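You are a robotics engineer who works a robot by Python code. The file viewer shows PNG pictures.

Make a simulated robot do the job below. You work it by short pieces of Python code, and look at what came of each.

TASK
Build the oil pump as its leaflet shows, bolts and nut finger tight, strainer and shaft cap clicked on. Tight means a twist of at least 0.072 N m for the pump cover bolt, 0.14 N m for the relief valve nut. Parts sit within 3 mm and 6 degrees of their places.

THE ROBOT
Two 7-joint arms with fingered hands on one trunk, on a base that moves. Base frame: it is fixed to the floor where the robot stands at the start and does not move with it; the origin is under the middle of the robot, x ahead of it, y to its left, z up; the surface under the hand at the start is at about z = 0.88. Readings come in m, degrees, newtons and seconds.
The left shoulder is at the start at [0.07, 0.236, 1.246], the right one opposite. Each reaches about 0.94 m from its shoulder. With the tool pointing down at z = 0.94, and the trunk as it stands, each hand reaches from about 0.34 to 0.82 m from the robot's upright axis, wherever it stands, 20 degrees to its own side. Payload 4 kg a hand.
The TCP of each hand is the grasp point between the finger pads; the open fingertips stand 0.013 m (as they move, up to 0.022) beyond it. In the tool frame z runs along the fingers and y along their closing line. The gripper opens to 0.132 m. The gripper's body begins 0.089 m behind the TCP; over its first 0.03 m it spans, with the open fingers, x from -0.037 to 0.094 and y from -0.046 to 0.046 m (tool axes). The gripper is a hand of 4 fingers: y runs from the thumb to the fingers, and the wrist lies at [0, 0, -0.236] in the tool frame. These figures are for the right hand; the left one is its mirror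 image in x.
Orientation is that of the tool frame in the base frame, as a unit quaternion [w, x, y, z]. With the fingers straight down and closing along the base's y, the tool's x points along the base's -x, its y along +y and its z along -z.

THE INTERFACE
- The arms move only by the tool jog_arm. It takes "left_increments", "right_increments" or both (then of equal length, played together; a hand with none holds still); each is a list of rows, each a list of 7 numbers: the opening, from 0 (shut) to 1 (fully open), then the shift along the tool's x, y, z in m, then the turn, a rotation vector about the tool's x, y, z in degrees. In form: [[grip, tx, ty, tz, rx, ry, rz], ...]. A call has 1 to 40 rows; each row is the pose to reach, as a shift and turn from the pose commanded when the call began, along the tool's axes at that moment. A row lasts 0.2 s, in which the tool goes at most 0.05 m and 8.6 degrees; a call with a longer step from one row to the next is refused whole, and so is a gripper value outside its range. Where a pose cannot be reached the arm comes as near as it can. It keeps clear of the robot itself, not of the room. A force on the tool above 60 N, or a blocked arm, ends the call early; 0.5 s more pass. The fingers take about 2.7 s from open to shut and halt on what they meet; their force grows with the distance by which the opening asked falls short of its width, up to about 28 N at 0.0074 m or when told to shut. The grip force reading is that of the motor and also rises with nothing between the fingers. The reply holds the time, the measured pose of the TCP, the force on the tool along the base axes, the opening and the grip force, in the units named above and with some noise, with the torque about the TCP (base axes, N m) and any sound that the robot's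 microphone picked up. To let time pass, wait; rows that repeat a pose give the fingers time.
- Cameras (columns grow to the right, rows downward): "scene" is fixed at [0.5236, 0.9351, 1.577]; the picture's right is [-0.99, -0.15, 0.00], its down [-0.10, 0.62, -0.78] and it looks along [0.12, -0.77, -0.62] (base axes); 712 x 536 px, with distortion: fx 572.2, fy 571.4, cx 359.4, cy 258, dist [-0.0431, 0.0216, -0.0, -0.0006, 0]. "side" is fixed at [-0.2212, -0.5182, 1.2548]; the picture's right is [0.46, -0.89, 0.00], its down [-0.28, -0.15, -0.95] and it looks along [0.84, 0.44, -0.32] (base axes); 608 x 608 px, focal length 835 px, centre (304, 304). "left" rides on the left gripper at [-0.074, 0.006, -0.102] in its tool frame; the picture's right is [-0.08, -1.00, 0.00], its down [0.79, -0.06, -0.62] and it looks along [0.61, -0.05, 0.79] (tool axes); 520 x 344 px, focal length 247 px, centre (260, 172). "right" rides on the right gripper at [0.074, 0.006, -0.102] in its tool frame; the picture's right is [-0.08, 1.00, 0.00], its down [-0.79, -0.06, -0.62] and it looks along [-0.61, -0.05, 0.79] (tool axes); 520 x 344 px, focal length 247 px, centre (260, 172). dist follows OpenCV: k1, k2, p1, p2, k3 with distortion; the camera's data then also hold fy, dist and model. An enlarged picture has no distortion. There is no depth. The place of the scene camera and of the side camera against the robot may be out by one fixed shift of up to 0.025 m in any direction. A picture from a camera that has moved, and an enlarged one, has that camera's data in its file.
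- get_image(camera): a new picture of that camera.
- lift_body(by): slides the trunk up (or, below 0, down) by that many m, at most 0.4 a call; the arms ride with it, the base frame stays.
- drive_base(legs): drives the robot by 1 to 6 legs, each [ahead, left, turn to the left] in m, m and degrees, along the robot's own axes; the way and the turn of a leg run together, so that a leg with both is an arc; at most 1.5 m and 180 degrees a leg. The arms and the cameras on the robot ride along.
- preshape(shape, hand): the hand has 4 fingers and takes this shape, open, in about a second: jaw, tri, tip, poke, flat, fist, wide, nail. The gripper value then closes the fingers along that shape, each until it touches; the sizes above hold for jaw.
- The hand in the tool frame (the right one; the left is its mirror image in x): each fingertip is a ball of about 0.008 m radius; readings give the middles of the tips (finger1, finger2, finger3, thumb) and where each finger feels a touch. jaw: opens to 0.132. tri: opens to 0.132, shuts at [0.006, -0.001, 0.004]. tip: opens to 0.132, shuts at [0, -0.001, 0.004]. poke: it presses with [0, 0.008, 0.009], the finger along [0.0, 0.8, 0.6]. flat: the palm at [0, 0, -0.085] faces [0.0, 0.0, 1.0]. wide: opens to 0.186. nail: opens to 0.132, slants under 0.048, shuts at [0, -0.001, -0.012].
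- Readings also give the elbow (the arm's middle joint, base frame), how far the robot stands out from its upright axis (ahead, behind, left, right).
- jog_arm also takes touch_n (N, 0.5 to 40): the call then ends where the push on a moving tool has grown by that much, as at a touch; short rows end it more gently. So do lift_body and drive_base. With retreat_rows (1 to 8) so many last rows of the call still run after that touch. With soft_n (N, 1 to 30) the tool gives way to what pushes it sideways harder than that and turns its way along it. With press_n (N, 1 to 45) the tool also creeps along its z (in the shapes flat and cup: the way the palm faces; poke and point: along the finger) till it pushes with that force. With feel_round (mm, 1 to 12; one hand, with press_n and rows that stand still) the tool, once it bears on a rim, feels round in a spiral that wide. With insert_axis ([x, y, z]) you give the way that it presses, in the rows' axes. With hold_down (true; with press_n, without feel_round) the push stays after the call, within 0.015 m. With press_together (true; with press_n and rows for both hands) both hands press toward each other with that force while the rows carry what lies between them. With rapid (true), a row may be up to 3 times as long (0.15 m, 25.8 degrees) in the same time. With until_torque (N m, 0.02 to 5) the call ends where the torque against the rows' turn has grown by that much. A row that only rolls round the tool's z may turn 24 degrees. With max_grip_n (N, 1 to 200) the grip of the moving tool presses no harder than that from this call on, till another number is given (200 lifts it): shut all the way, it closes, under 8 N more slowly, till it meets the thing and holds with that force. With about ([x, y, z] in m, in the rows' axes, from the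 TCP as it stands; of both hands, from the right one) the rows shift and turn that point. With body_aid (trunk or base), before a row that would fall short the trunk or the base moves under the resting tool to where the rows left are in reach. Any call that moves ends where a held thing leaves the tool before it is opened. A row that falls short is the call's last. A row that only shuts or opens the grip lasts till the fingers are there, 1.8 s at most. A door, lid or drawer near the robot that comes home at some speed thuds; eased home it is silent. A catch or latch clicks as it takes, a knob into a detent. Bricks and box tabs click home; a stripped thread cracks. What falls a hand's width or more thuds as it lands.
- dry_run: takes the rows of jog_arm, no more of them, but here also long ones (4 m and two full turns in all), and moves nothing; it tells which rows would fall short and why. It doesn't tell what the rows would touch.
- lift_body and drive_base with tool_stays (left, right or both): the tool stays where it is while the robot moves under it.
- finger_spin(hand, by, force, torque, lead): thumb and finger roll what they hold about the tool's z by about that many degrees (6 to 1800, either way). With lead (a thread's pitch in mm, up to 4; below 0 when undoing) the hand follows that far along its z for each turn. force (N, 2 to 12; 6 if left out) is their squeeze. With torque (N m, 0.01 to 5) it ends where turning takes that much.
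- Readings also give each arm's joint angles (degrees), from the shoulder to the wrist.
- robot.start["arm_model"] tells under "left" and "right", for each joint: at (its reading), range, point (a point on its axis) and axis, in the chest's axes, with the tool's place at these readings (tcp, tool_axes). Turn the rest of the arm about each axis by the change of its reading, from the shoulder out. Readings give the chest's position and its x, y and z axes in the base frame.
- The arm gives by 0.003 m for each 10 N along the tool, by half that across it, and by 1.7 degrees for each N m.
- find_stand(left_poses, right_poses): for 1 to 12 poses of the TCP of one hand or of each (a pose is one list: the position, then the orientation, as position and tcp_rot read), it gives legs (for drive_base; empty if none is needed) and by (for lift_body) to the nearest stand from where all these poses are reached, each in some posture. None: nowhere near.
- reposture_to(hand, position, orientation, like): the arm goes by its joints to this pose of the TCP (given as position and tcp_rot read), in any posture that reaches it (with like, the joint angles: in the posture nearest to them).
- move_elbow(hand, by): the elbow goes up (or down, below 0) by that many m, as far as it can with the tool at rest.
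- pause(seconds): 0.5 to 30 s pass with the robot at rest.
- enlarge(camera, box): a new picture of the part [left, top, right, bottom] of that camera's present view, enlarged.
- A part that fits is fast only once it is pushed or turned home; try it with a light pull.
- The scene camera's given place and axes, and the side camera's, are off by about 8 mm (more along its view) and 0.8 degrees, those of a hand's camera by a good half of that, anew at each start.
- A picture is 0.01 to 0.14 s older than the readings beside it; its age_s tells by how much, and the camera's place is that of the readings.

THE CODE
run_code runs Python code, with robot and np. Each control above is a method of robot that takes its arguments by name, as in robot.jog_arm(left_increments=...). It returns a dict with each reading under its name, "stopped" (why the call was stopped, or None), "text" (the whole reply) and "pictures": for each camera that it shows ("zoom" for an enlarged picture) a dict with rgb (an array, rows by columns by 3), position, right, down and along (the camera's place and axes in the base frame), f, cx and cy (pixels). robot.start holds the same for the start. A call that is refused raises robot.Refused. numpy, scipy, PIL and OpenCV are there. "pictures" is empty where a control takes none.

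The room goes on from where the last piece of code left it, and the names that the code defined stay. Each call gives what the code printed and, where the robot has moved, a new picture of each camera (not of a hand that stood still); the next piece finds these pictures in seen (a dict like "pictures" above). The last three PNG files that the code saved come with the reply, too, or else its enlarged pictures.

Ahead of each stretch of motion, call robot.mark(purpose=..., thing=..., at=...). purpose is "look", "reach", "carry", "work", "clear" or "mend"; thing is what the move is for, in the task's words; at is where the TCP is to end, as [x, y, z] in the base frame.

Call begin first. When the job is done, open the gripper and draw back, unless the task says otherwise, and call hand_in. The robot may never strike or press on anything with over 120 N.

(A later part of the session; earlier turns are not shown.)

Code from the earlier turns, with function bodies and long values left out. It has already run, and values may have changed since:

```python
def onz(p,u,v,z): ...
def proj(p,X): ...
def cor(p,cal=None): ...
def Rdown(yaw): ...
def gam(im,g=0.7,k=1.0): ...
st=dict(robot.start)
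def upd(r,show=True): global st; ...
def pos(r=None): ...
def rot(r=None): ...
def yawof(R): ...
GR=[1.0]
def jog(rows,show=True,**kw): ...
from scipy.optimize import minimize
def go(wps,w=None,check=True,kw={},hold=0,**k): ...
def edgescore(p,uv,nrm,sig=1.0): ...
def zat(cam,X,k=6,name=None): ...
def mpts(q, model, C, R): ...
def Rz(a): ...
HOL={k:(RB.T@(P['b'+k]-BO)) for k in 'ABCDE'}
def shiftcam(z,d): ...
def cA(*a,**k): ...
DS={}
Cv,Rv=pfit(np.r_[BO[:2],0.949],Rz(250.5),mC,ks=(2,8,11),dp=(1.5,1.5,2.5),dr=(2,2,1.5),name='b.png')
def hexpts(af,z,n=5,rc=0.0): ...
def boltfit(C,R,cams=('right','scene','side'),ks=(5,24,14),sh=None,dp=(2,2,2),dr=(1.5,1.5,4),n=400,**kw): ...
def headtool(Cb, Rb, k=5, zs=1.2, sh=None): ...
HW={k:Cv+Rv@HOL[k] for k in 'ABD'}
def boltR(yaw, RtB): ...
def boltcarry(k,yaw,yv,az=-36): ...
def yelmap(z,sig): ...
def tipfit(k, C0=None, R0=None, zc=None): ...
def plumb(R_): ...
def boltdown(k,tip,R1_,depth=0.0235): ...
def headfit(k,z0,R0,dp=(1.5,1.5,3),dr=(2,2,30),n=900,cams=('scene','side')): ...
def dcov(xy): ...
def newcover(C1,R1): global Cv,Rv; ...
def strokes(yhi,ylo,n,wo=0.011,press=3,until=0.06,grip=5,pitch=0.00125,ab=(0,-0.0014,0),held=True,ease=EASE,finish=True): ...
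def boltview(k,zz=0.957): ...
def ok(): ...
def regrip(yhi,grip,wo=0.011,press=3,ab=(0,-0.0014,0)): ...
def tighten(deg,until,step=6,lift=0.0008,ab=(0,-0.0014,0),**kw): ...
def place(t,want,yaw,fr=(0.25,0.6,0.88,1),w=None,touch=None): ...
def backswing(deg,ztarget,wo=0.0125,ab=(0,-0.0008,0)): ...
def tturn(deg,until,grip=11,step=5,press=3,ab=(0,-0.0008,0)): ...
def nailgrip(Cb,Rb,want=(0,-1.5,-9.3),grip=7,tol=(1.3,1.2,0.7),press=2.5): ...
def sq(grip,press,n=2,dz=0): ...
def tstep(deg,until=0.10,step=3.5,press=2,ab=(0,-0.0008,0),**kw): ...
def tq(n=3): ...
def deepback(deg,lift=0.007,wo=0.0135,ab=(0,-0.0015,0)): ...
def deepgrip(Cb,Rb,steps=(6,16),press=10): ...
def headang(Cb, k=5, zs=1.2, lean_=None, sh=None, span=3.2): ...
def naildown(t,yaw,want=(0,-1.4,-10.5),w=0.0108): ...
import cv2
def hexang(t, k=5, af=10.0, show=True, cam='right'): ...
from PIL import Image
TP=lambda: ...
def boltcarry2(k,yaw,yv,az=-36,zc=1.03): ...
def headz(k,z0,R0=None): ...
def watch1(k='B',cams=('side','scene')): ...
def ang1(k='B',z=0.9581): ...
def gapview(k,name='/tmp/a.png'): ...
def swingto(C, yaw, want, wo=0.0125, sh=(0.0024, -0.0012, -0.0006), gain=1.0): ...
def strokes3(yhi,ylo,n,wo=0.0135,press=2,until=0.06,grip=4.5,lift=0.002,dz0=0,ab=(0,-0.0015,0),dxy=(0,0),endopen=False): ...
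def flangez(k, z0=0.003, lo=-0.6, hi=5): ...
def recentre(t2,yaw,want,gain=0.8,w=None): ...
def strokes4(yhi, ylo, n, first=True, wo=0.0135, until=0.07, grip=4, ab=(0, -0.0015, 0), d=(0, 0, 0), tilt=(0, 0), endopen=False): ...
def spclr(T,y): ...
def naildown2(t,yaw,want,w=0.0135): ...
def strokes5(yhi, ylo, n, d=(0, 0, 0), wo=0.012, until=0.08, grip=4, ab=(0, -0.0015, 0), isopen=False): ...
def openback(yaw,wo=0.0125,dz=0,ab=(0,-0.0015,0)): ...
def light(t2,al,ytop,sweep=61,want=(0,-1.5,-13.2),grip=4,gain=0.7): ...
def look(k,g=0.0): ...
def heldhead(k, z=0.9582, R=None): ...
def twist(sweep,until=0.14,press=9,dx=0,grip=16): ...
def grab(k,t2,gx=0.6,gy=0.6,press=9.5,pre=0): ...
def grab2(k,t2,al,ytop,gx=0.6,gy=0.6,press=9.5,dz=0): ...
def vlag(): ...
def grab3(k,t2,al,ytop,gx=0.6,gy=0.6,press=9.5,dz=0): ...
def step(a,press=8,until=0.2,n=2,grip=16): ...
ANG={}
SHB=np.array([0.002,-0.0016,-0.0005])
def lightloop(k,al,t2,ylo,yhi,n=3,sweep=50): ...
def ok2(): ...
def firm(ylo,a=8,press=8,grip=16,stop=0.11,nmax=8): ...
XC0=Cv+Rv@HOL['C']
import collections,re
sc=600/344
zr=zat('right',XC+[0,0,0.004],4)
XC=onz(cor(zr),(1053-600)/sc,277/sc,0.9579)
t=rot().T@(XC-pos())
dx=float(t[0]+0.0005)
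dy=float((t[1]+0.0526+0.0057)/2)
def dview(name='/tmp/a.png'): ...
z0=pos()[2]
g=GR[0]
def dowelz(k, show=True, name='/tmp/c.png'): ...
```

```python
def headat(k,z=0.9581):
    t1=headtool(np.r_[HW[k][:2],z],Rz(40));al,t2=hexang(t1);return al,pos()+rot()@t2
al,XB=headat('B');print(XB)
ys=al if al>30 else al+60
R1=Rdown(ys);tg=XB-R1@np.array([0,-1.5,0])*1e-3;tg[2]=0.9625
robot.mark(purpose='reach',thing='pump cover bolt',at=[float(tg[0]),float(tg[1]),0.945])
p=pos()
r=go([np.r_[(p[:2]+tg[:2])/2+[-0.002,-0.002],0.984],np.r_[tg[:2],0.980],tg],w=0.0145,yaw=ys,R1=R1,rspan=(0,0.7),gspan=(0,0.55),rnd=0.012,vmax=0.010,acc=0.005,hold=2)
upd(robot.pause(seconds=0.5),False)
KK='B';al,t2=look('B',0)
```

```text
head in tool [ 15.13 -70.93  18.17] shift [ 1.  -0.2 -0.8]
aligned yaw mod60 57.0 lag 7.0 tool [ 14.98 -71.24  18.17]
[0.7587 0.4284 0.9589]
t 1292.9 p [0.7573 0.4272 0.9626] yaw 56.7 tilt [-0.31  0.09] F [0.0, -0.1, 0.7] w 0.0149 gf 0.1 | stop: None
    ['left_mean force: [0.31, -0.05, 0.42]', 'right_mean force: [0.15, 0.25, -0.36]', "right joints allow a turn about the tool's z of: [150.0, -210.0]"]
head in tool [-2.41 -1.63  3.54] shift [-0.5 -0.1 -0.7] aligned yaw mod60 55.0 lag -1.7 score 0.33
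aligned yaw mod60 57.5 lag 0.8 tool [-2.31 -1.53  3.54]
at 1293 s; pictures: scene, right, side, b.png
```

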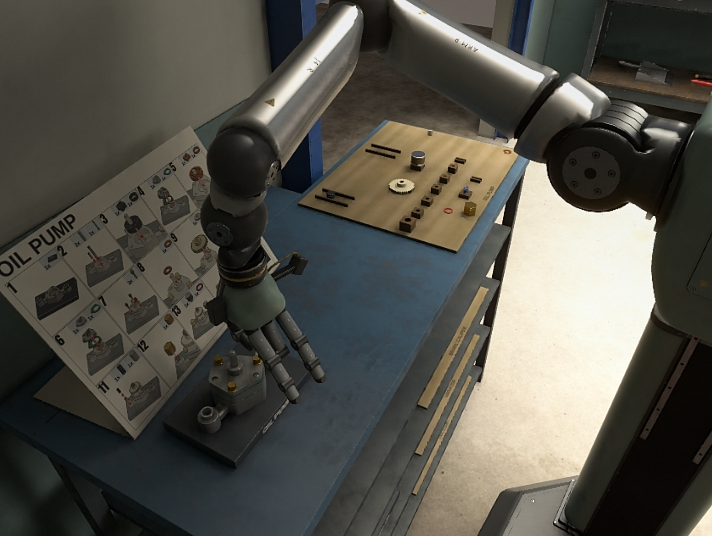

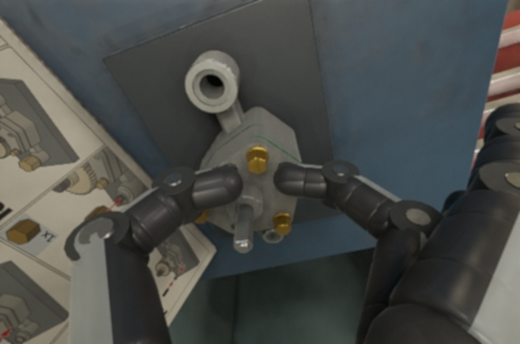

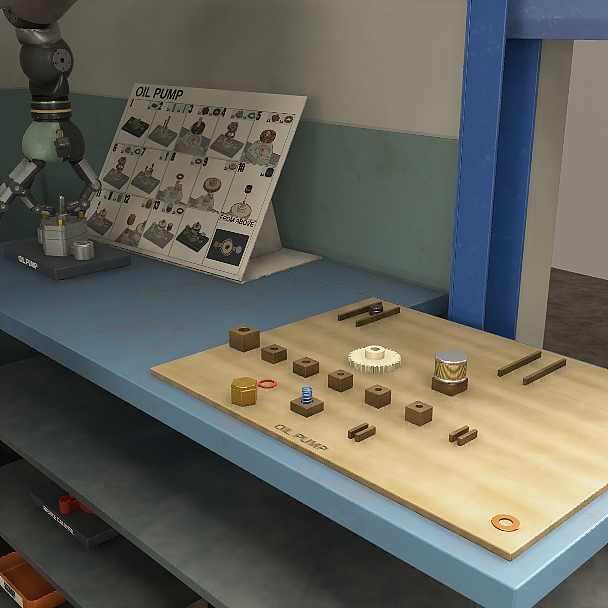

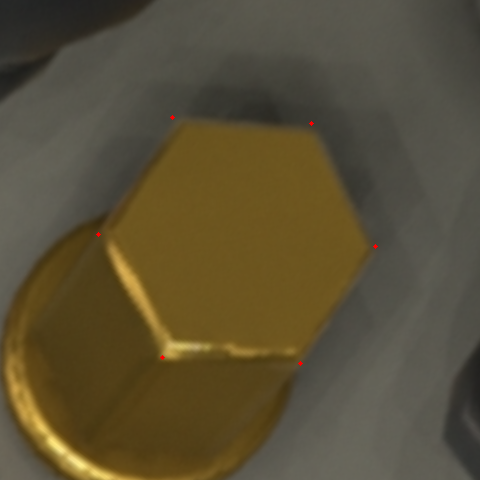

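```python
d=t2-np.array([-0.3,-1.5,-13.2])*1e-3;d[:2]*=0.8
g=0.013/0.132
r=jog([[g,float(d[0]),float(d[1]),float(d[2]*f),0,0,0] for f in (0.25,0.65,0.92,1)])
al,t2=look('B',0);al0=al
robot.mark(purpose='work',thing='pump cover bolt',at=[float(v) for v in pos()])
ys=light(t2,al,60,sweep=44,want=(-0.2,-1.5,-13.4))
openback(75);upd(robot.pause(seconds=0.5),False);al,t2=look('B',-0.1);print('turned',(al0-al+5)%60-5)
```

```text
t 1294.5 p [0.7575 0.4279 0.9464] yaw 56.6 tilt [-0.31  0.09] F [-0.2, -0.5, -0.3] w 0.0142 gf 0.0 | stop: None
    ["right joints allow a turn about the tool's z of: [150.0, -210.0]"]
head in tool [ -0.67  -1.92 -13.07] shift [-0.2  0.9 -1.2] aligned yaw mod60 54.5 lag -2.1 score 0.33
aligned yaw mod60 58.6 lag 2.0 tool [ -0.59  -1.76 -13.06]
t 1296.7 p [0.7568 0.4309 0.9486] yaw 14.9 tilt [0.11 0.01] F [-1.1, 0.6, 4.6] w 0.0058 gf 4.0 | stop: None
    ['right_touch: [-, [-0.0018, 0.0027, -0.0051], -, [-0.0004, -0.0069, -0.0049]]', "right joints allow a turn about the tool's z of: [110.0, -260.0]"]
start 58.6 [-0.03, 0.0, -0.03] [[0.1, 8.9, -11.5], [-0.1, -13.3, -12.9]]
t 1298.8 p [0.7568 0.4293 0.9465] yaw 75.0 tilt [0.02 0.16] F [0.5, -0.7, -0.4] w 0.0122 gf 0.0 | stop: None
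    ["right joints allow a turn about the tool's z of: [170.0, -200.0]"]
head in tool [ -0.09  -2.24 -12.65] shift [ 0.3 -0.6 -0.8] aligned yaw mod60 12.5 lag -2.4 score 0.35
aligned yaw mod60 16.7 lag 1.8 tool [ -0.04  -2.13 -12.65]
turned 41.952160150625694
at 1303 s; pictures: scene, right, side, b.png
```

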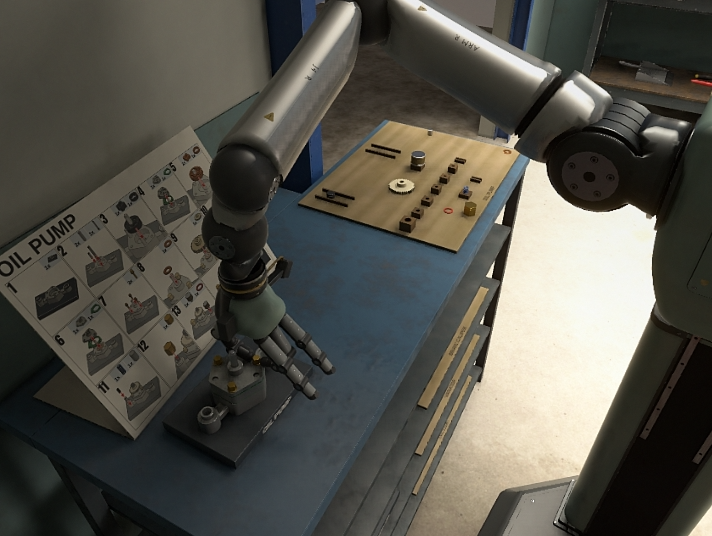

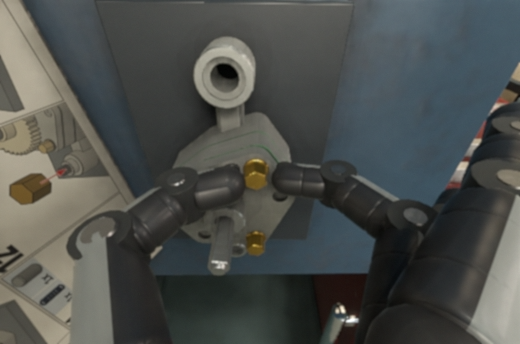

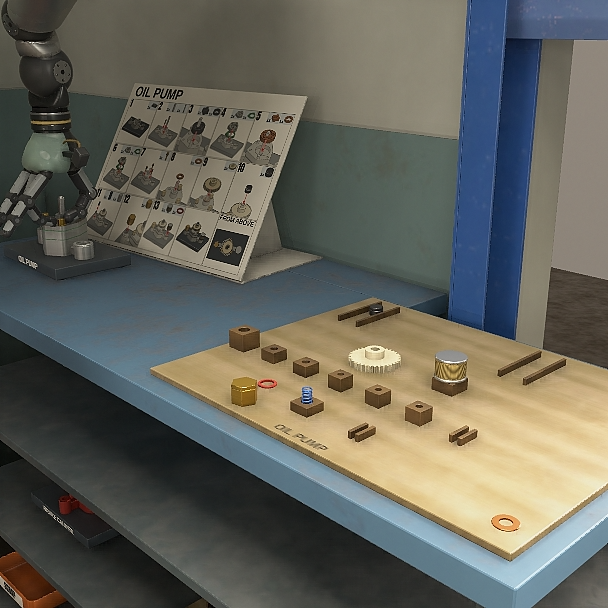

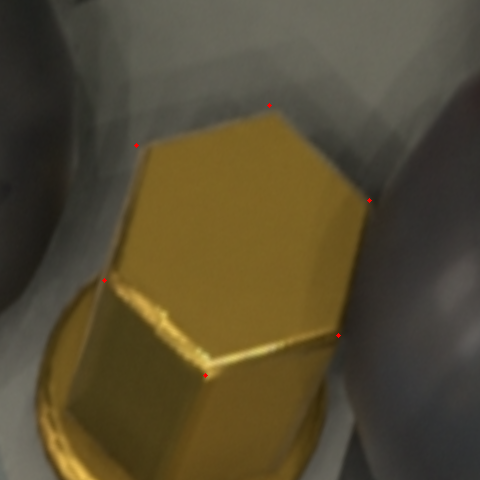

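```python
grab3('B',t2,al,79,dz=0.001)
done=firm(12,a=8,nmax=7,stop=0.10);print(done)
```

```text
t 1307.8 p [0.7567 0.4296 0.9467] yaw 76.5 tilt [-0.09 -0.07] F [1.5, -0.7, 4.1] w 0.0053 gf 2.9 | stop: None
    ['right_touch: [-, [0.0018, 0.0041, -0.0044], -, [-0.0028, -0.0077, -0.0053]]', "right joints allow a turn about the tool's z of: [170.0, -200.0]"]
[[-0.4, 9.3, -10.8], [0.6, -13.0, -13.3]]
t 1308.9 p [0.7573 0.428  0.9428] yaw 76.5 tilt [-0.09 -0.07] F [1.2, -0.4, 6.6] w 0.0049 gf 6.3 | stop: None
    ["right joints allow a turn about the tool's z of: [170.0, -200.0]"]
[[-0.6, 6.1, -13.0], [-0.1, -10.4, -14.5]] [-0.01, 0.07, -0.04]
t 1310.0 p [0.7559 0.4295 0.942 ] yaw 76.6 tilt [-0.25 -0.05] F [0.2, -1.2, 6.0] w 0.0042 gf 15.8 | stop: None
    ['left_mean force: [0.46, 0.22, -0.04]', 'right_mean force: [1.11, -0.52, 7.14]', "right joints allow a turn about the tool's z of: [170.0, -200.0]"]
rose -0.8 [0.02, 0.0, 0.01] [[0.3, 6.3, -14.0], [0.6, -9.8, -15.6]]
yaw 68.6 tz [0.06] F [0.4, -0.9, 5.9] z 0.942 sep 15.0 
yaw 60.8 tz [0.05] F [1.5, -1.7, 7.5] z 0.942 sep 14.9 
yaw 52.8 tz [0.02] F [0.4, 0.1, 6.8] z 0.942 sep 15.4 
yaw 44.8 tz [0.06] F [0.3, 0.1, 6.7] z 0.942 sep 15.5 
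yaw 36.8 tz [0.01] F [-0.9, -0.3, 7.7] z 0.9419 sep 16.6 
yaw 29.0 tz [0.04] F [0.2, -0.5, 8.1] z 0.942 sep 16.6 
yaw 20.7 tz [0.06] F [-0.7, 0.2, 6.9] z 0.9425 sep 14.5 
False
at 1321 s; pictures: scene, right, side, a.png
```

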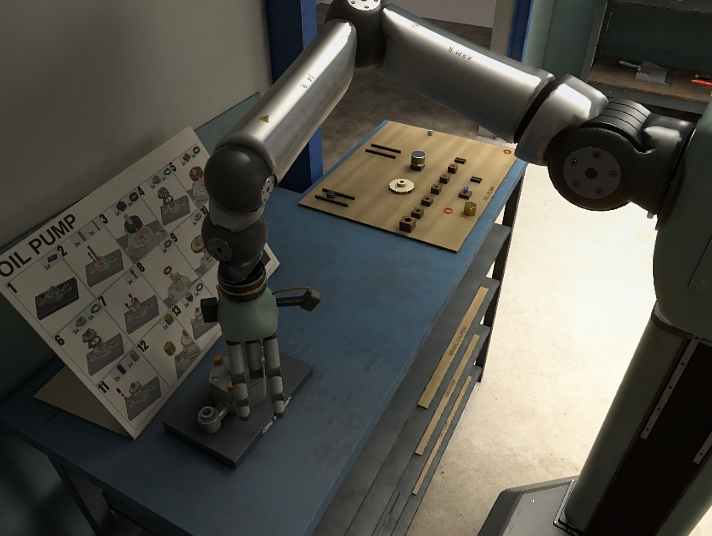

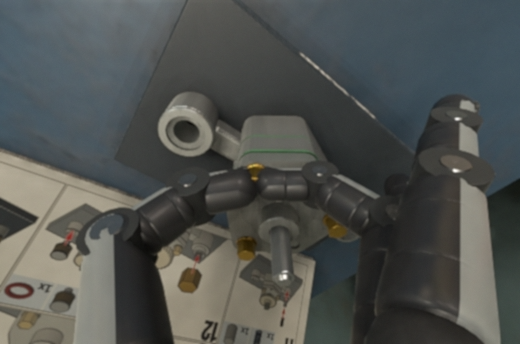

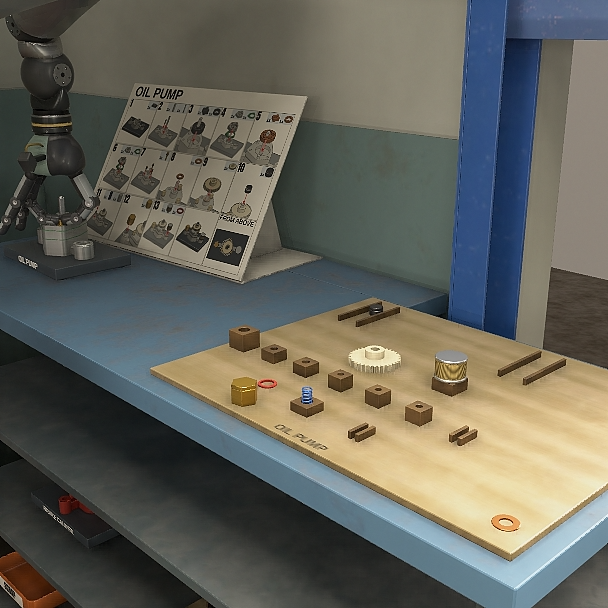

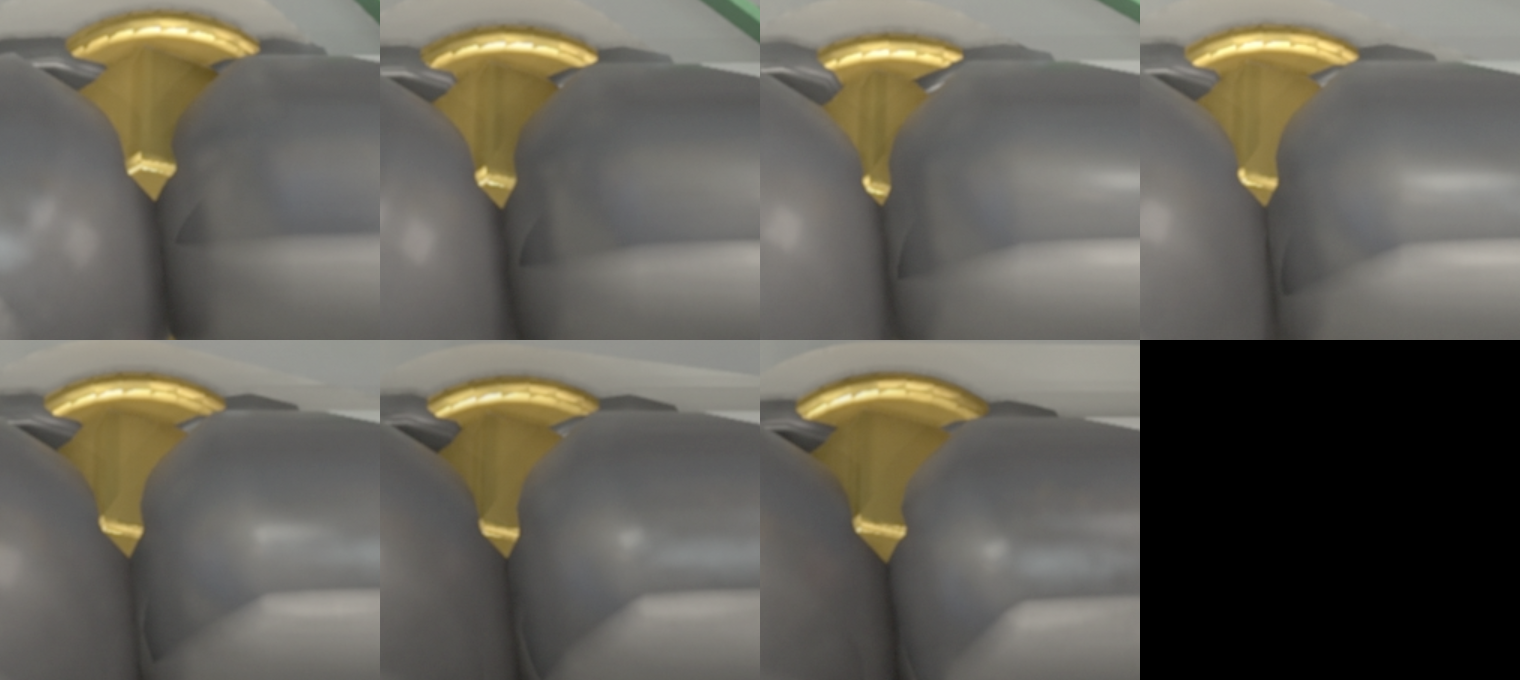

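```python
ye=yawof(rot())
def ob2(yaw,dz=-0.004):
    r=openback(yaw,dz=dz);upd(robot.pause(seconds=0.5),False);return r
ob2(ye+8 if False else 80)
al,t2=look('B',-0.2)
for k in 'AD':
    try: ANG[k].append(ang1(k))
    except Exception as e: print(e)
ANG['B'].append(al)
print({k:np.round(v,1).tolist() for k,v in ANG.items()})
for k in 'ABD': flangez(k,lo=-1.5,hi=1.2)
dowelz('C');dview()
```

```text
t 1323.4 p [0.7564 0.4284 0.9435] yaw 80.0 tilt [-0.07  0.09] F [0.7, -1.0, 3.1] w 0.0129 gf 0.1 | stop: None
    ['right_touch: [-, [-0.0047, 0.0095, -0.0045], -, [0.0014, -0.0102, -0.004]]', "right joints allow a turn about the tool's z of: [170.0, -190.0]"]
head in tool [  0.27  -1.69 -15.47] shift [ 0.9  0.8 -1. ] aligned yaw mod60 28.0 lag 8.0 score 0.36
aligned yaw mod60 29.3 lag 9.3 tool [  0.18  -1.58 -15.47]
head in tool [-23.3  -48.12 -15.04] shift [ 5.9 -5.4 -0.5]
aligned yaw mod60 22.8 lag 2.8 tool [-22.43 -47.12 -15.04]
head in tool [-52.69 -11.77 -16.1 ] shift [ 1.5  2.3 -1.6]
aligned yaw mod60 32.4 lag 12.4 tool [-52.95 -11.73 -16.1 ]
{'A': [59.3, 3.4, 10.7, 20.7, 27.6, 22.8], 'B': [58.0, 58.2, 57.9, 58.7, 57.0, 29.3], 'D': [53.4, 27.4, 32.4]}
gap A -0.05 side 0.3 score -0.003
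gap B -0.25 side 0.8 score -0.15
gap D 1.0 side 1.1 score -0.003
at 1324 s; pictures: scene, right, side, b.png, c.png, a.png
```

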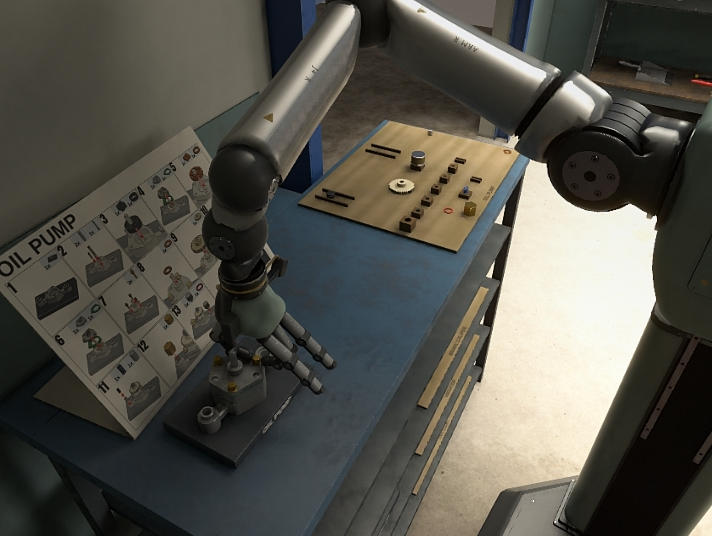

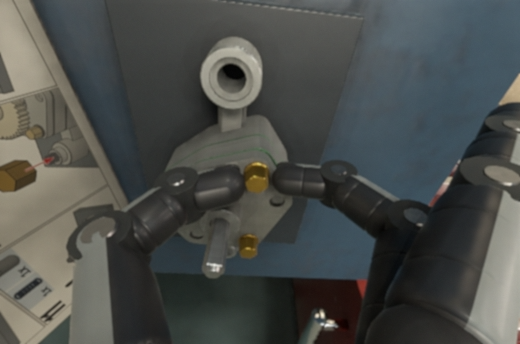

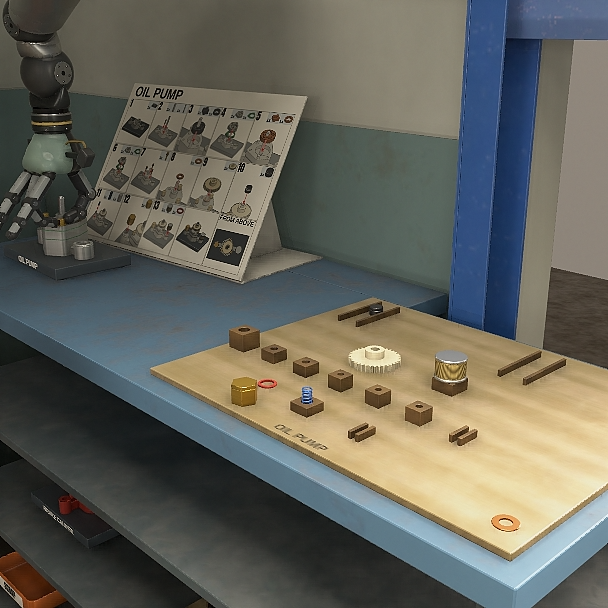

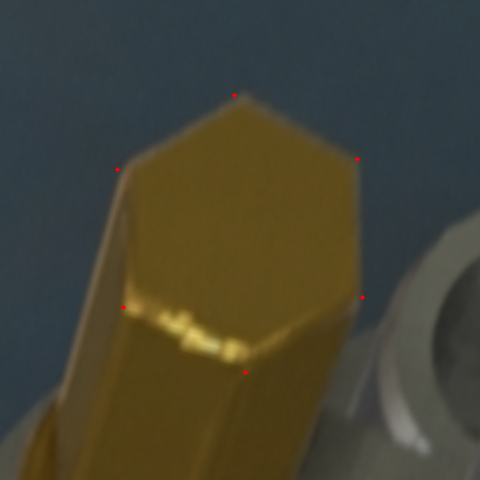

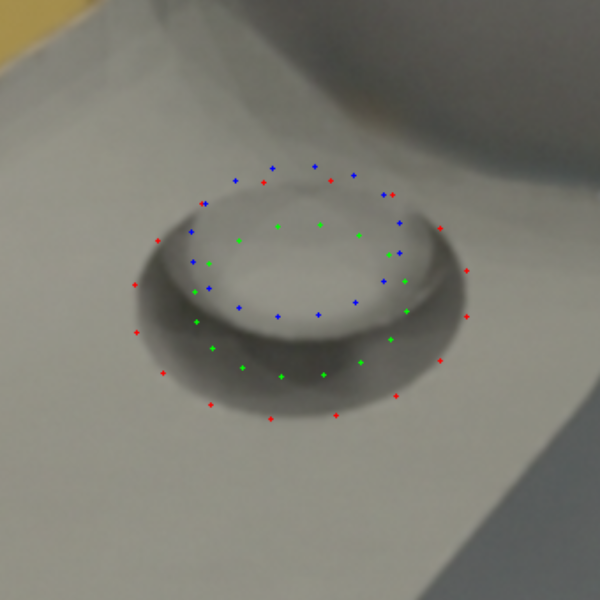

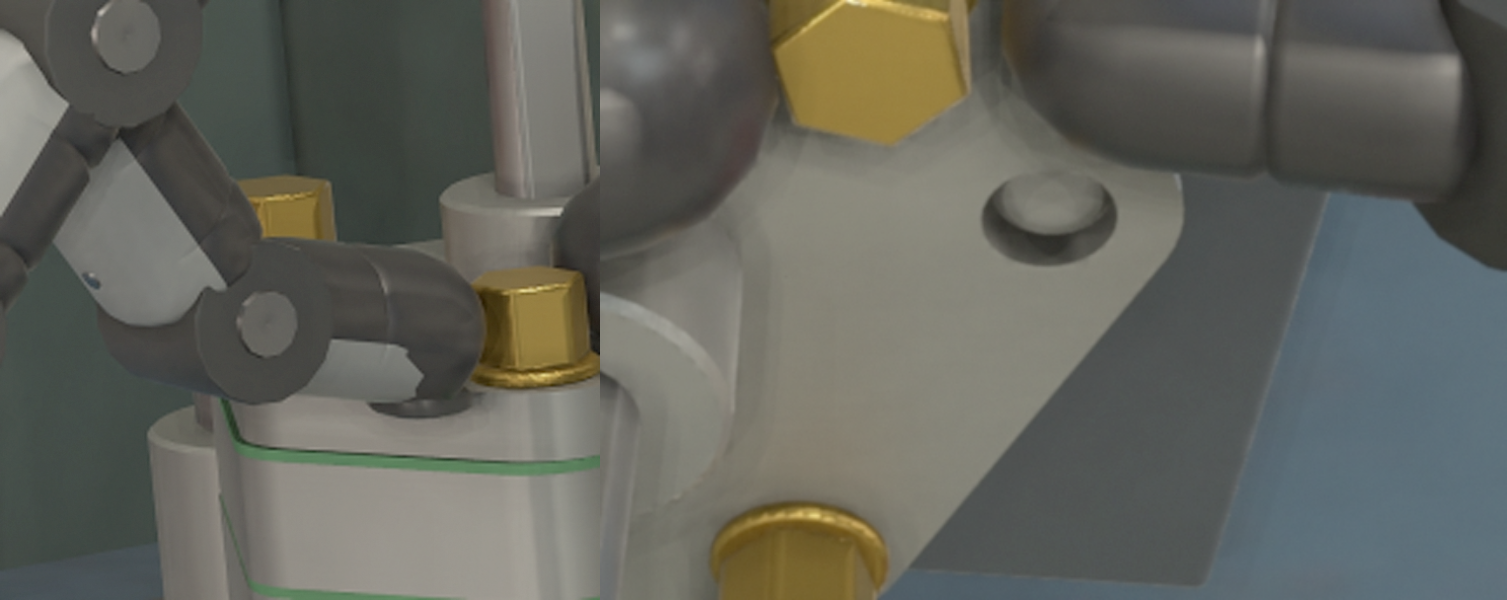

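```python
def firm(ylo,a=8,press=8,grip=16,stop=0.10,nmax=8,need=2):
    ims=[];done=0;aa=a
    for i in range(nmax):
        y=yawof(rot());y+=360*round((ylo+40-y)/360)
        if y-aa<ylo-2: print('end of range');break
        r=jog([[0,0,0,0,0,0,float(aa*f)] for f in (0.4,0.8,1)],show=False,press_n=press,max_grip_n=grip,until_torque=0.3,about=[0,-0.0015,0])
        tz=[st['right_ft_torque'][2]];F=st['right_ft_force']
        if tz[0]>0.075:
            for j in range(2): upd(robot.pause(seconds=0.5),False);tz.append(st['right_ft_torque'][2])
        ims.append(vlag());tp=np.array(st['right_fingertips'])*1e3
        snd=[l for l in r['text'].split('\n') if re.search('sound|heard|click|crack|thud',l,re.I)]
        print('yaw',round(yawof(rot()),1),'tz',tz,'F',F,'z',round(pos()[2],4),'sep',round(tp[1,1]-tp[3,1],1),'stop' if r['stopped'] else '',snd or '')
        if snd: break
        if len(tz)>1 and np.mean(tz)>=stop:
            done+=1;aa=3
            if done>=need: break
        else: done=0;aa=a
        if np.hypot(*F[:2])>7 or not 10.5<tp[1,1]-tp[3,1]<21: print('grip is off');break
    if ims:
        ims=(ims+[ims[0]*0]*8)[:max(4,4*int(np.ceil(len(ims)/4)))]
        Image.fromarray(np.vstack([np.hstack(ims[i:i+4]) for i in range(0,len(ims),4)])).save('/tmp/a.png')
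    return done>=need
robot.mark(purpose='work',thing='pump cover bolt',at=[float(v) for v in pos()])
grab3('B',t2,22,82,dz=0)
done=firm(12,a=7,nmax=8);print(done)
```

```text
t 1325.4 p [0.7553 0.4277 0.9425] yaw 81.8 tilt [-0.25 -0.06] F [-1.5, 0.8, 0.6] w 0.0089 gf 2.7 | stop: None
    ['right_touch: [-, [-0.0051, 0.0078, -0.0031], -, [0.0001, -0.0092, -0.0058]]', "right joints allow a turn about the tool's z of: [170.0, -190.0]"]
[[-0.5, 13.5, -10.1], [-0.4, -13.1, -12.8]]
t 1326.7 p [0.755  0.4286 0.9414] yaw 82.0 tilt [ 0.24 -0.1 ] F [-3.0, -0.9, 7.3] w 0.0097 gf 6.4 | stop: None
    ["right joints allow a turn about the tool's z of: [170.0, -190.0]"]
[[-0.2, 12.5, -12.2], [0.0, -10.8, -15.9]] [-0.07, -0.01, 0.12]
t 1327.7 p [0.7575 0.429  0.9418] yaw 82.0 tilt [ 0.15 -0.17] F [0.2, -0.5, 7.7] w 0.005 gf 16.1 | stop: None
    ['left_mean force: [0.2, -0.04, 0.09]', 'right_mean force: [-1.44, -0.61, 8.47]', "right joints allow a turn about the tool's z of: [170.0, -190.0]"]
rose 0.4 [0.01, 0.04, 0.03] [[-0.2, 4.5, -14.7], [0.0, -8.8, -16.0]]
yaw 75.5 tz [0.04] F [0.7, 0.0, 8.5] z 0.941 sep 13.3  
yaw 68.2 tz [0.14, 0.06, 0.02] F [1.2, 0.2, 6.7] z 0.9415 sep 14.2  
yaw 61.1 tz [0.01] F [0.7, -1.5, 6.9] z 0.9416 sep 14.3  
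yaw 54.3 tz [0.09, 0.1, 0.06] F [0.4, -0.3, 7.7] z 0.9417 sep 14.3  
yaw 47.0 tz [0.1, 0.13, 0.09] F [-0.4, -0.7, 6.3] z 0.9417 sep 14.3  
yaw 44.1 tz [0.11, 0.09, 0.09] F [1.0, -1.2, 7.6] z 0.9417 sep 14.3  
yaw 37.2 tz [0.12, 0.13, 0.1] F [0.1, 0.7, 7.4] z 0.9403 sep 14.3  
yaw 34.1 tz [0.13, 0.12, 0.14] F [0.5, -0.3, 8.7] z 0.9403 sep 14.3  
True
at 1345 s; pictures: scene, right, side, a.png
```

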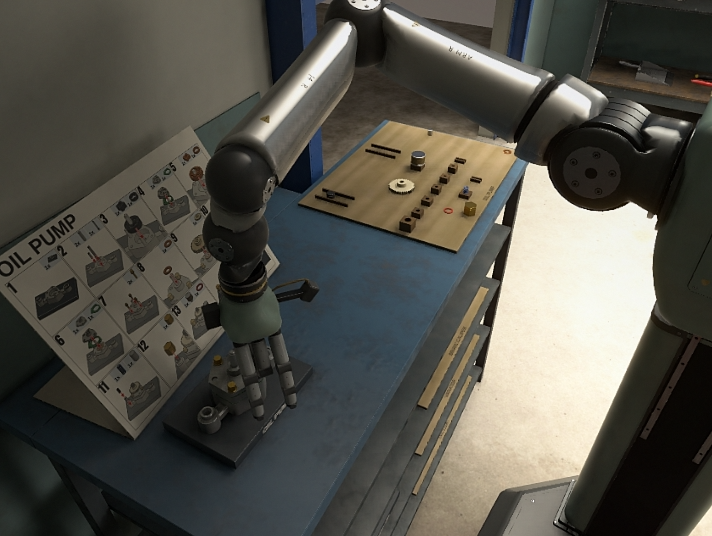

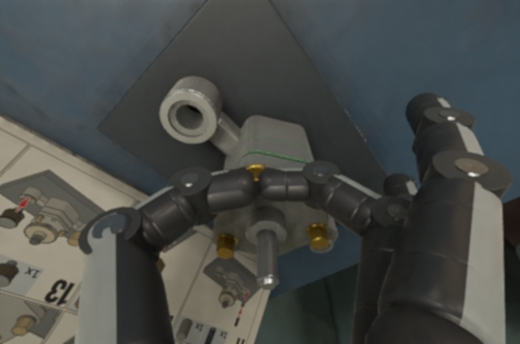

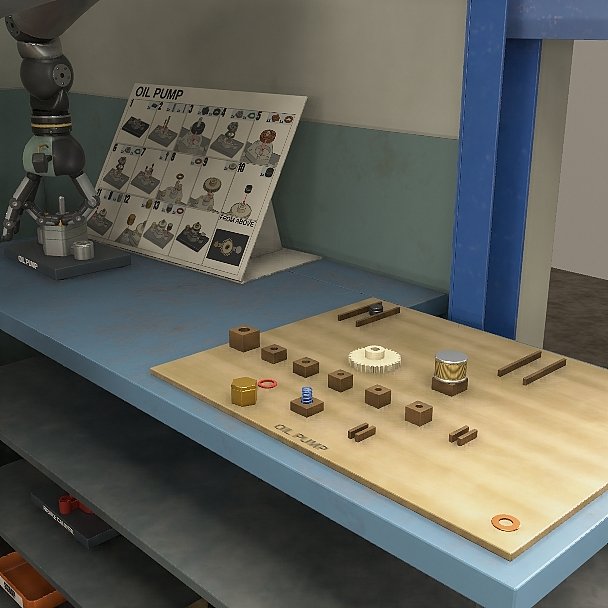

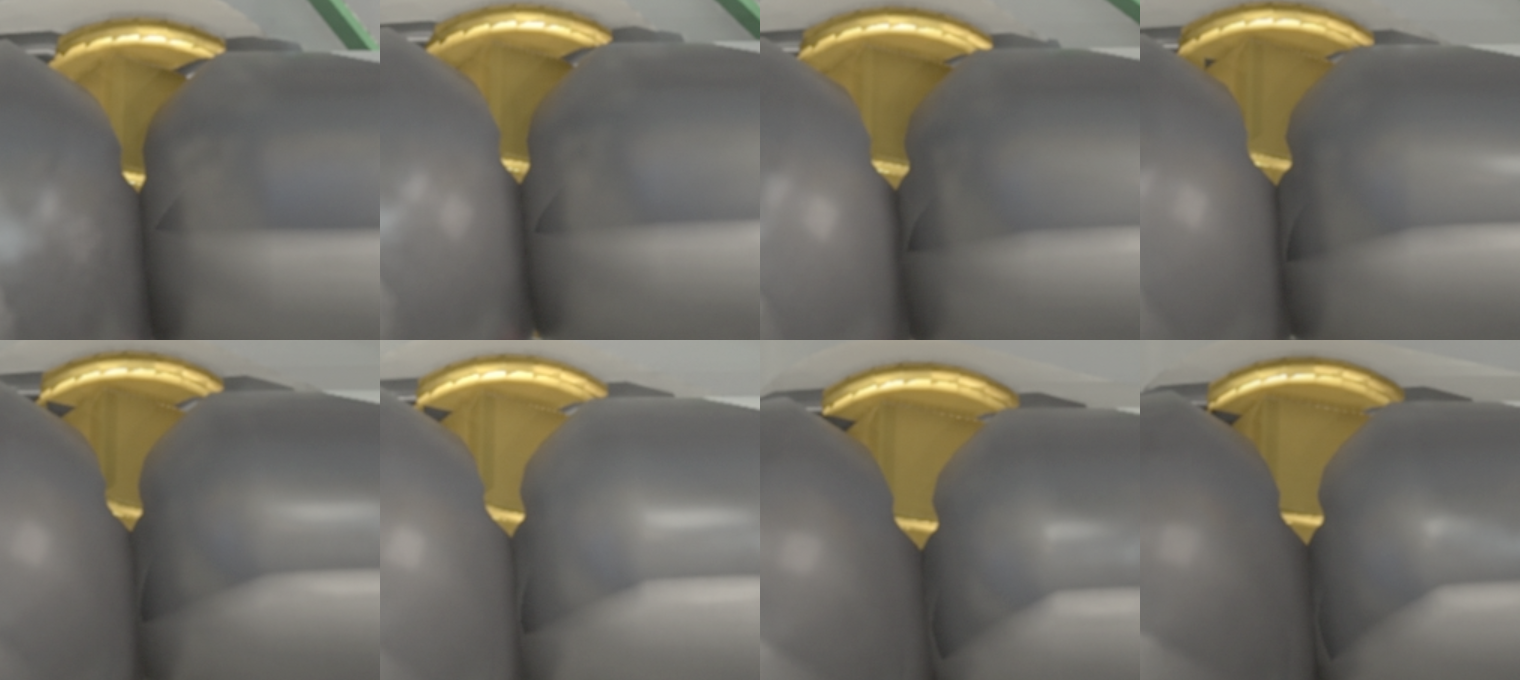

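```python
robot.mark(purpose='clear',thing='pump cover bolt',at=[float(v) for v in pos()+[0,0,0.026]])
g=0.016/0.132
r=jog([[g,0,0,-0.002,0,0,0],[g,0,0,-0.010,0,0,0],[g,0,0,-0.026,0,0,0]],max_grip_n=5)
upd(robot.pause(seconds=0.5),False)
XX={}
for k in 'BAD':
    a_,XX[k]=headat(k);ANG[k].append(a_)
print({k:np.round(v,1).tolist() for k,v in ANG.items()},XX)
for k in 'ABD': flangez(k,lo=-1.5,hi=1.2)
```

```text
t 1346.6 p [0.7562 0.4299 0.9646] yaw 34.1 tilt [0.11 0.03] F [-0.6, 0.2, 0.4] w 0.0164 gf 0.0 | stop: None
    ["right joints allow a turn about the tool's z of: [120.0, -240.0]"]
head in tool [-2.75 -3.03  6.28] shift [-0.8 -0.8 -0.4]
aligned yaw mod60 48.3 lag 14.2 tool [-2.67 -3.21  6.28]
head in tool [-53.82 -26.71   6.03] shift [-1.6 -1.  -0.6]
aligned yaw mod60 33.0 lag -1.0 tool [-53.75 -26.81   6.03]
head in tool [-48.62  29.5    6.2 ] shift [-0.9 -1.6 -0.6]
aligned yaw mod60 33.2 lag -0.9 tool [-48.46  29.32   6.2 ]
{'A': [59.3, 3.4, 10.7, 20.7, 27.6, 22.8, 33.0], 'B': [58.0, 58.2, 57.9, 58.7, 57.0, 29.3, 48.3], 'D': [53.4, 27.4, 32.4, 33.2]} {'B': array([0.7602, 0.4289, 0.9585]), 'A': array([0.8157, 0.438 , 0.9587]), 'D': array([0.7799, 0.4816, 0.9587])}
gap A -0.15 side 0.5 score -0.136
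gap B -0.15 side 0.7 score -0.16
gap D -0.25 side 0.5 score -0.139
at 1347 s; pictures: scene, right, side, b.png
```

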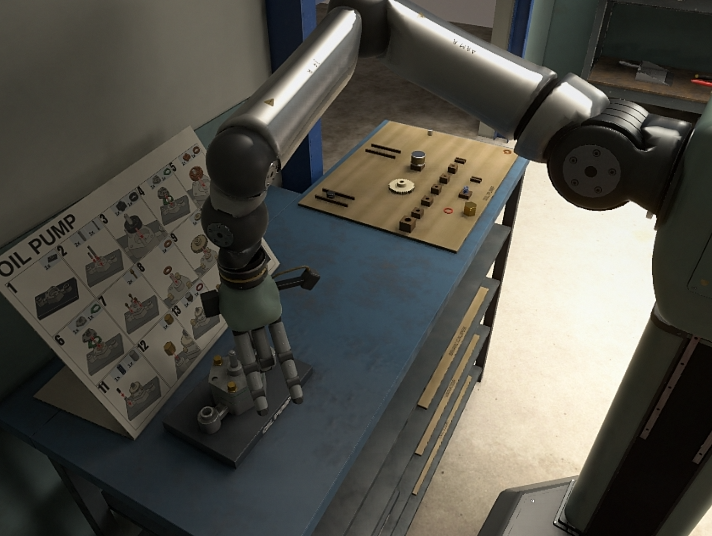

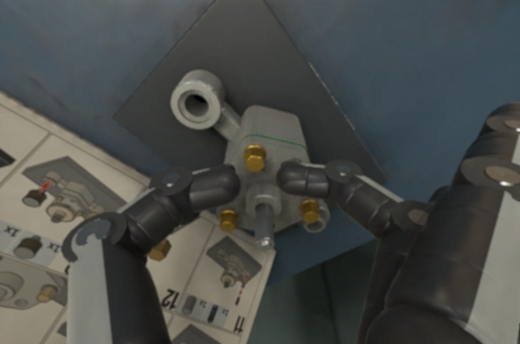

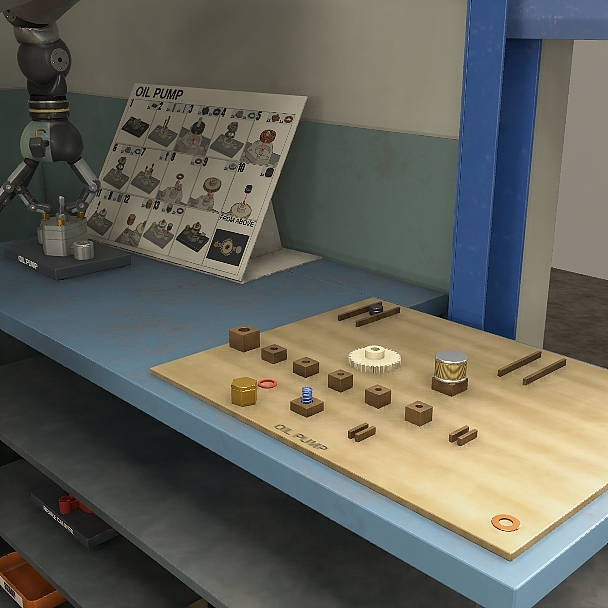

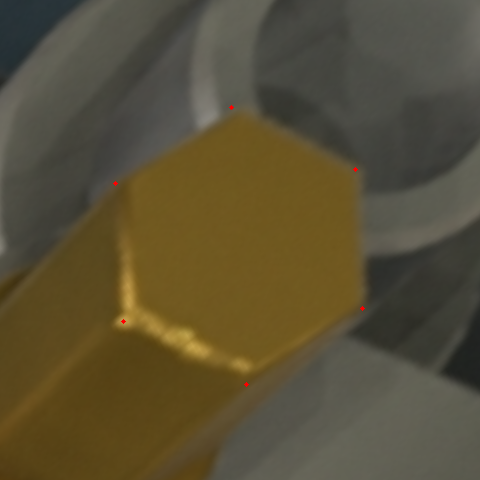

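```python
def tobolt(k,X,ys,zh=0.9625):
    global KK
    KK=k;R1=Rdown(ys);tg=X-R1@np.array([0,-1.5,0])*1e-3;tg[2]=zh
    robot.mark(purpose='reach',thing='pump cover bolt',at=[float(tg[0]),float(tg[1]),0.945]);p=pos()
    r=go([np.r_[p[:2],1.0],np.r_[tg[:2],1.0],tg],w=0.0145,yaw=ys,R1=R1,rspan=(0.18,0.78),rnd=0.018,vmax=0.022,acc=0.008,hold=2)
    upd(robot.pause(seconds=0.5),False);al,t2=look(k,-0.1)
    d=t2-np.array([-0.3,-1.5,-13.4])*1e-3;d[:2]*=0.8;g=0.013/0.132
    r=jog([[g,float(d[0]),float(d[1]),float(d[2]*f),0,0,0] for f in (0.25,0.65,0.92,1,1)])
    return look(k,-0.1)
al,t2=tobolt('D',XX['D']-[0.002,0,0],93.2)
```

```text
t 1350.3 p [0.7774 0.4806 0.962 ] yaw 93.1 tilt [-0.    0.16] F [0.8, -0.5, -0.6] w 0.0147 gf 0.1 | stop: None
    ['left_mean force: [0.1, -0.03, -0.37]', 'right_mean force: [-0.1, 0.16, -0.22]', "right joints allow a turn about the tool's z of: [180.0, -180.0]"]
head in tool [-0.76 -1.17  3.03] shift [ 0.5 -1.1 -0.7] aligned yaw mod60 31.3 lag -1.7 score 0.36
aligned yaw mod60 32.3 lag -0.7 tool [-0.49 -0.89  3.03]
t 1352.2 p [0.7767 0.4806 0.9465] yaw 93.1 tilt [0.07 0.25] F [0.4, -1.0, 0.4] w 0.0135 gf 0.2 | stop: None
    ["right joints allow a turn about the tool's z of: [180.0, -180.0]"]
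head in tool [ -1.53  -1.73 -12.72] shift [ 0.7 -2.  -1. ] aligned yaw mod60 35.6 lag 2.6 score 0.34
aligned yaw mod60 32.1 lag -1.0 tool [ -1.46  -1.64 -12.72]
at 1352 s; pictures: scene, right, side, b.png
```

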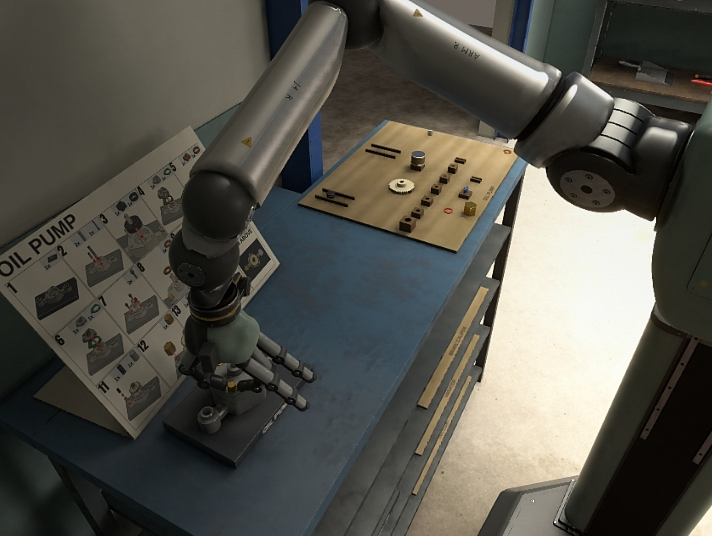

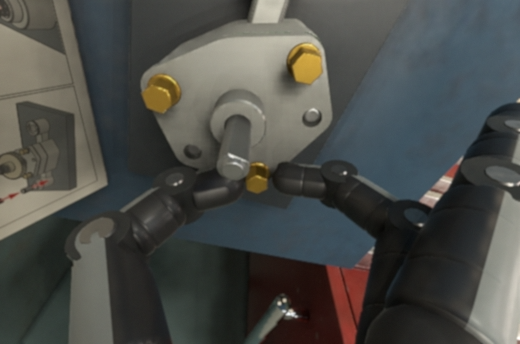

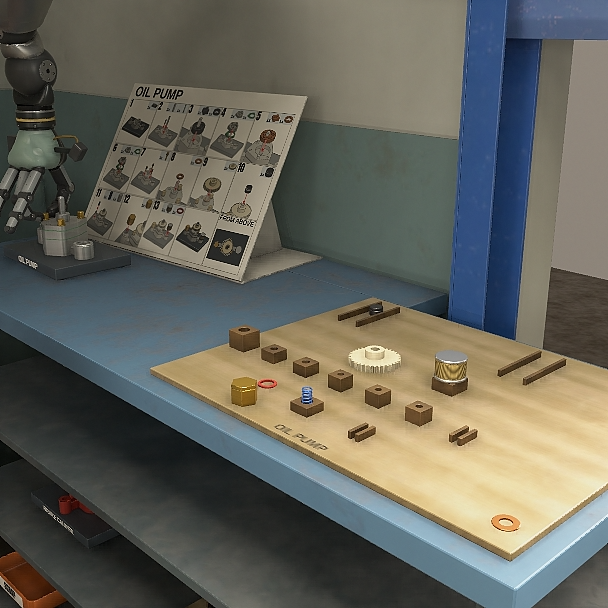

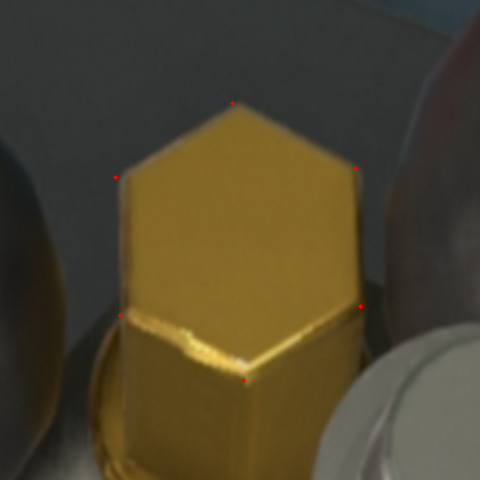

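```python
robot.mark(purpose='work',thing='pump cover bolt',at=[float(v) for v in pos()])
grab3('D',t2,al,95,dz=0.001)
done=firm(54,a=7.5,nmax=7,stop=0.105);print(done)
if not done:
    ye=yawof(rot());ob2(ye+68);al,t2=look('D',-0.2)
    for k in 'AB': ANG[k].append(ang1(k))
    print({k:np.round(v,1).tolist() for k,v in ANG.items()})
```

```text
t 1353.3 p [0.776  0.4803 0.9444] yaw 92.1 tilt [-0.    0.16] F [-1.0, -0.6, 3.4] w 0.008 gf 2.7 | stop: None
    ["right joints allow a turn about the tool's z of: [180.0, -180.0]"]
[[0.0, 11.2, -11.1], [-0.1, -13.2, -12.6]]
t 1354.6 p [0.7759 0.4815 0.9418] yaw 92.1 tilt [0.08 0.24] F [-1.1, -0.3, 6.0] w 0.0047 gf 6.4 | stop: None
    ["right joints allow a turn about the tool's z of: [180.0, -180.0]"]
[[0.4, 5.5, -14.4], [0.3, -10.4, -14.9]] [-0.02, -0.04, 0.0]
t 1355.7 p [0.7756 0.4814 0.9414] yaw 92.1 tilt [-0.09  0.24] F [0.1, -0.1, 8.1] w 0.0043 gf 16.0 | stop: None
    ['left_mean force: [0.06, -0.09, 0.27]', 'right_mean force: [-0.94, -0.14, 9.0]', 'right_touch: [-, [0.0005, 0.0037, -0.0146], -, [-0.0003, -0.0061, -0.014]]', "right joints allow a turn about the tool's z of: [180.0, -180.0]"]
rose -0.4 [-0.02, 0.05, 0.03] [[-0.3, 5.7, -15.0], [0.0, -8.5, -16.4]]
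yaw 84.8 tz [0.06] F [-0.4, -0.8, 7.9] z 0.9411 sep 13.6  
yaw 77.5 tz [0.13, 0.11, 0.14] F [0.1, 0.4, 6.6] z 0.9411 sep 13.6  
yaw 74.3 tz [0.14, 0.12, 0.13] F [-1.0, 0.2, 7.7] z 0.9411 sep 13.6  
True
at 1361 s; pictures: scene, right, side, a.png
```

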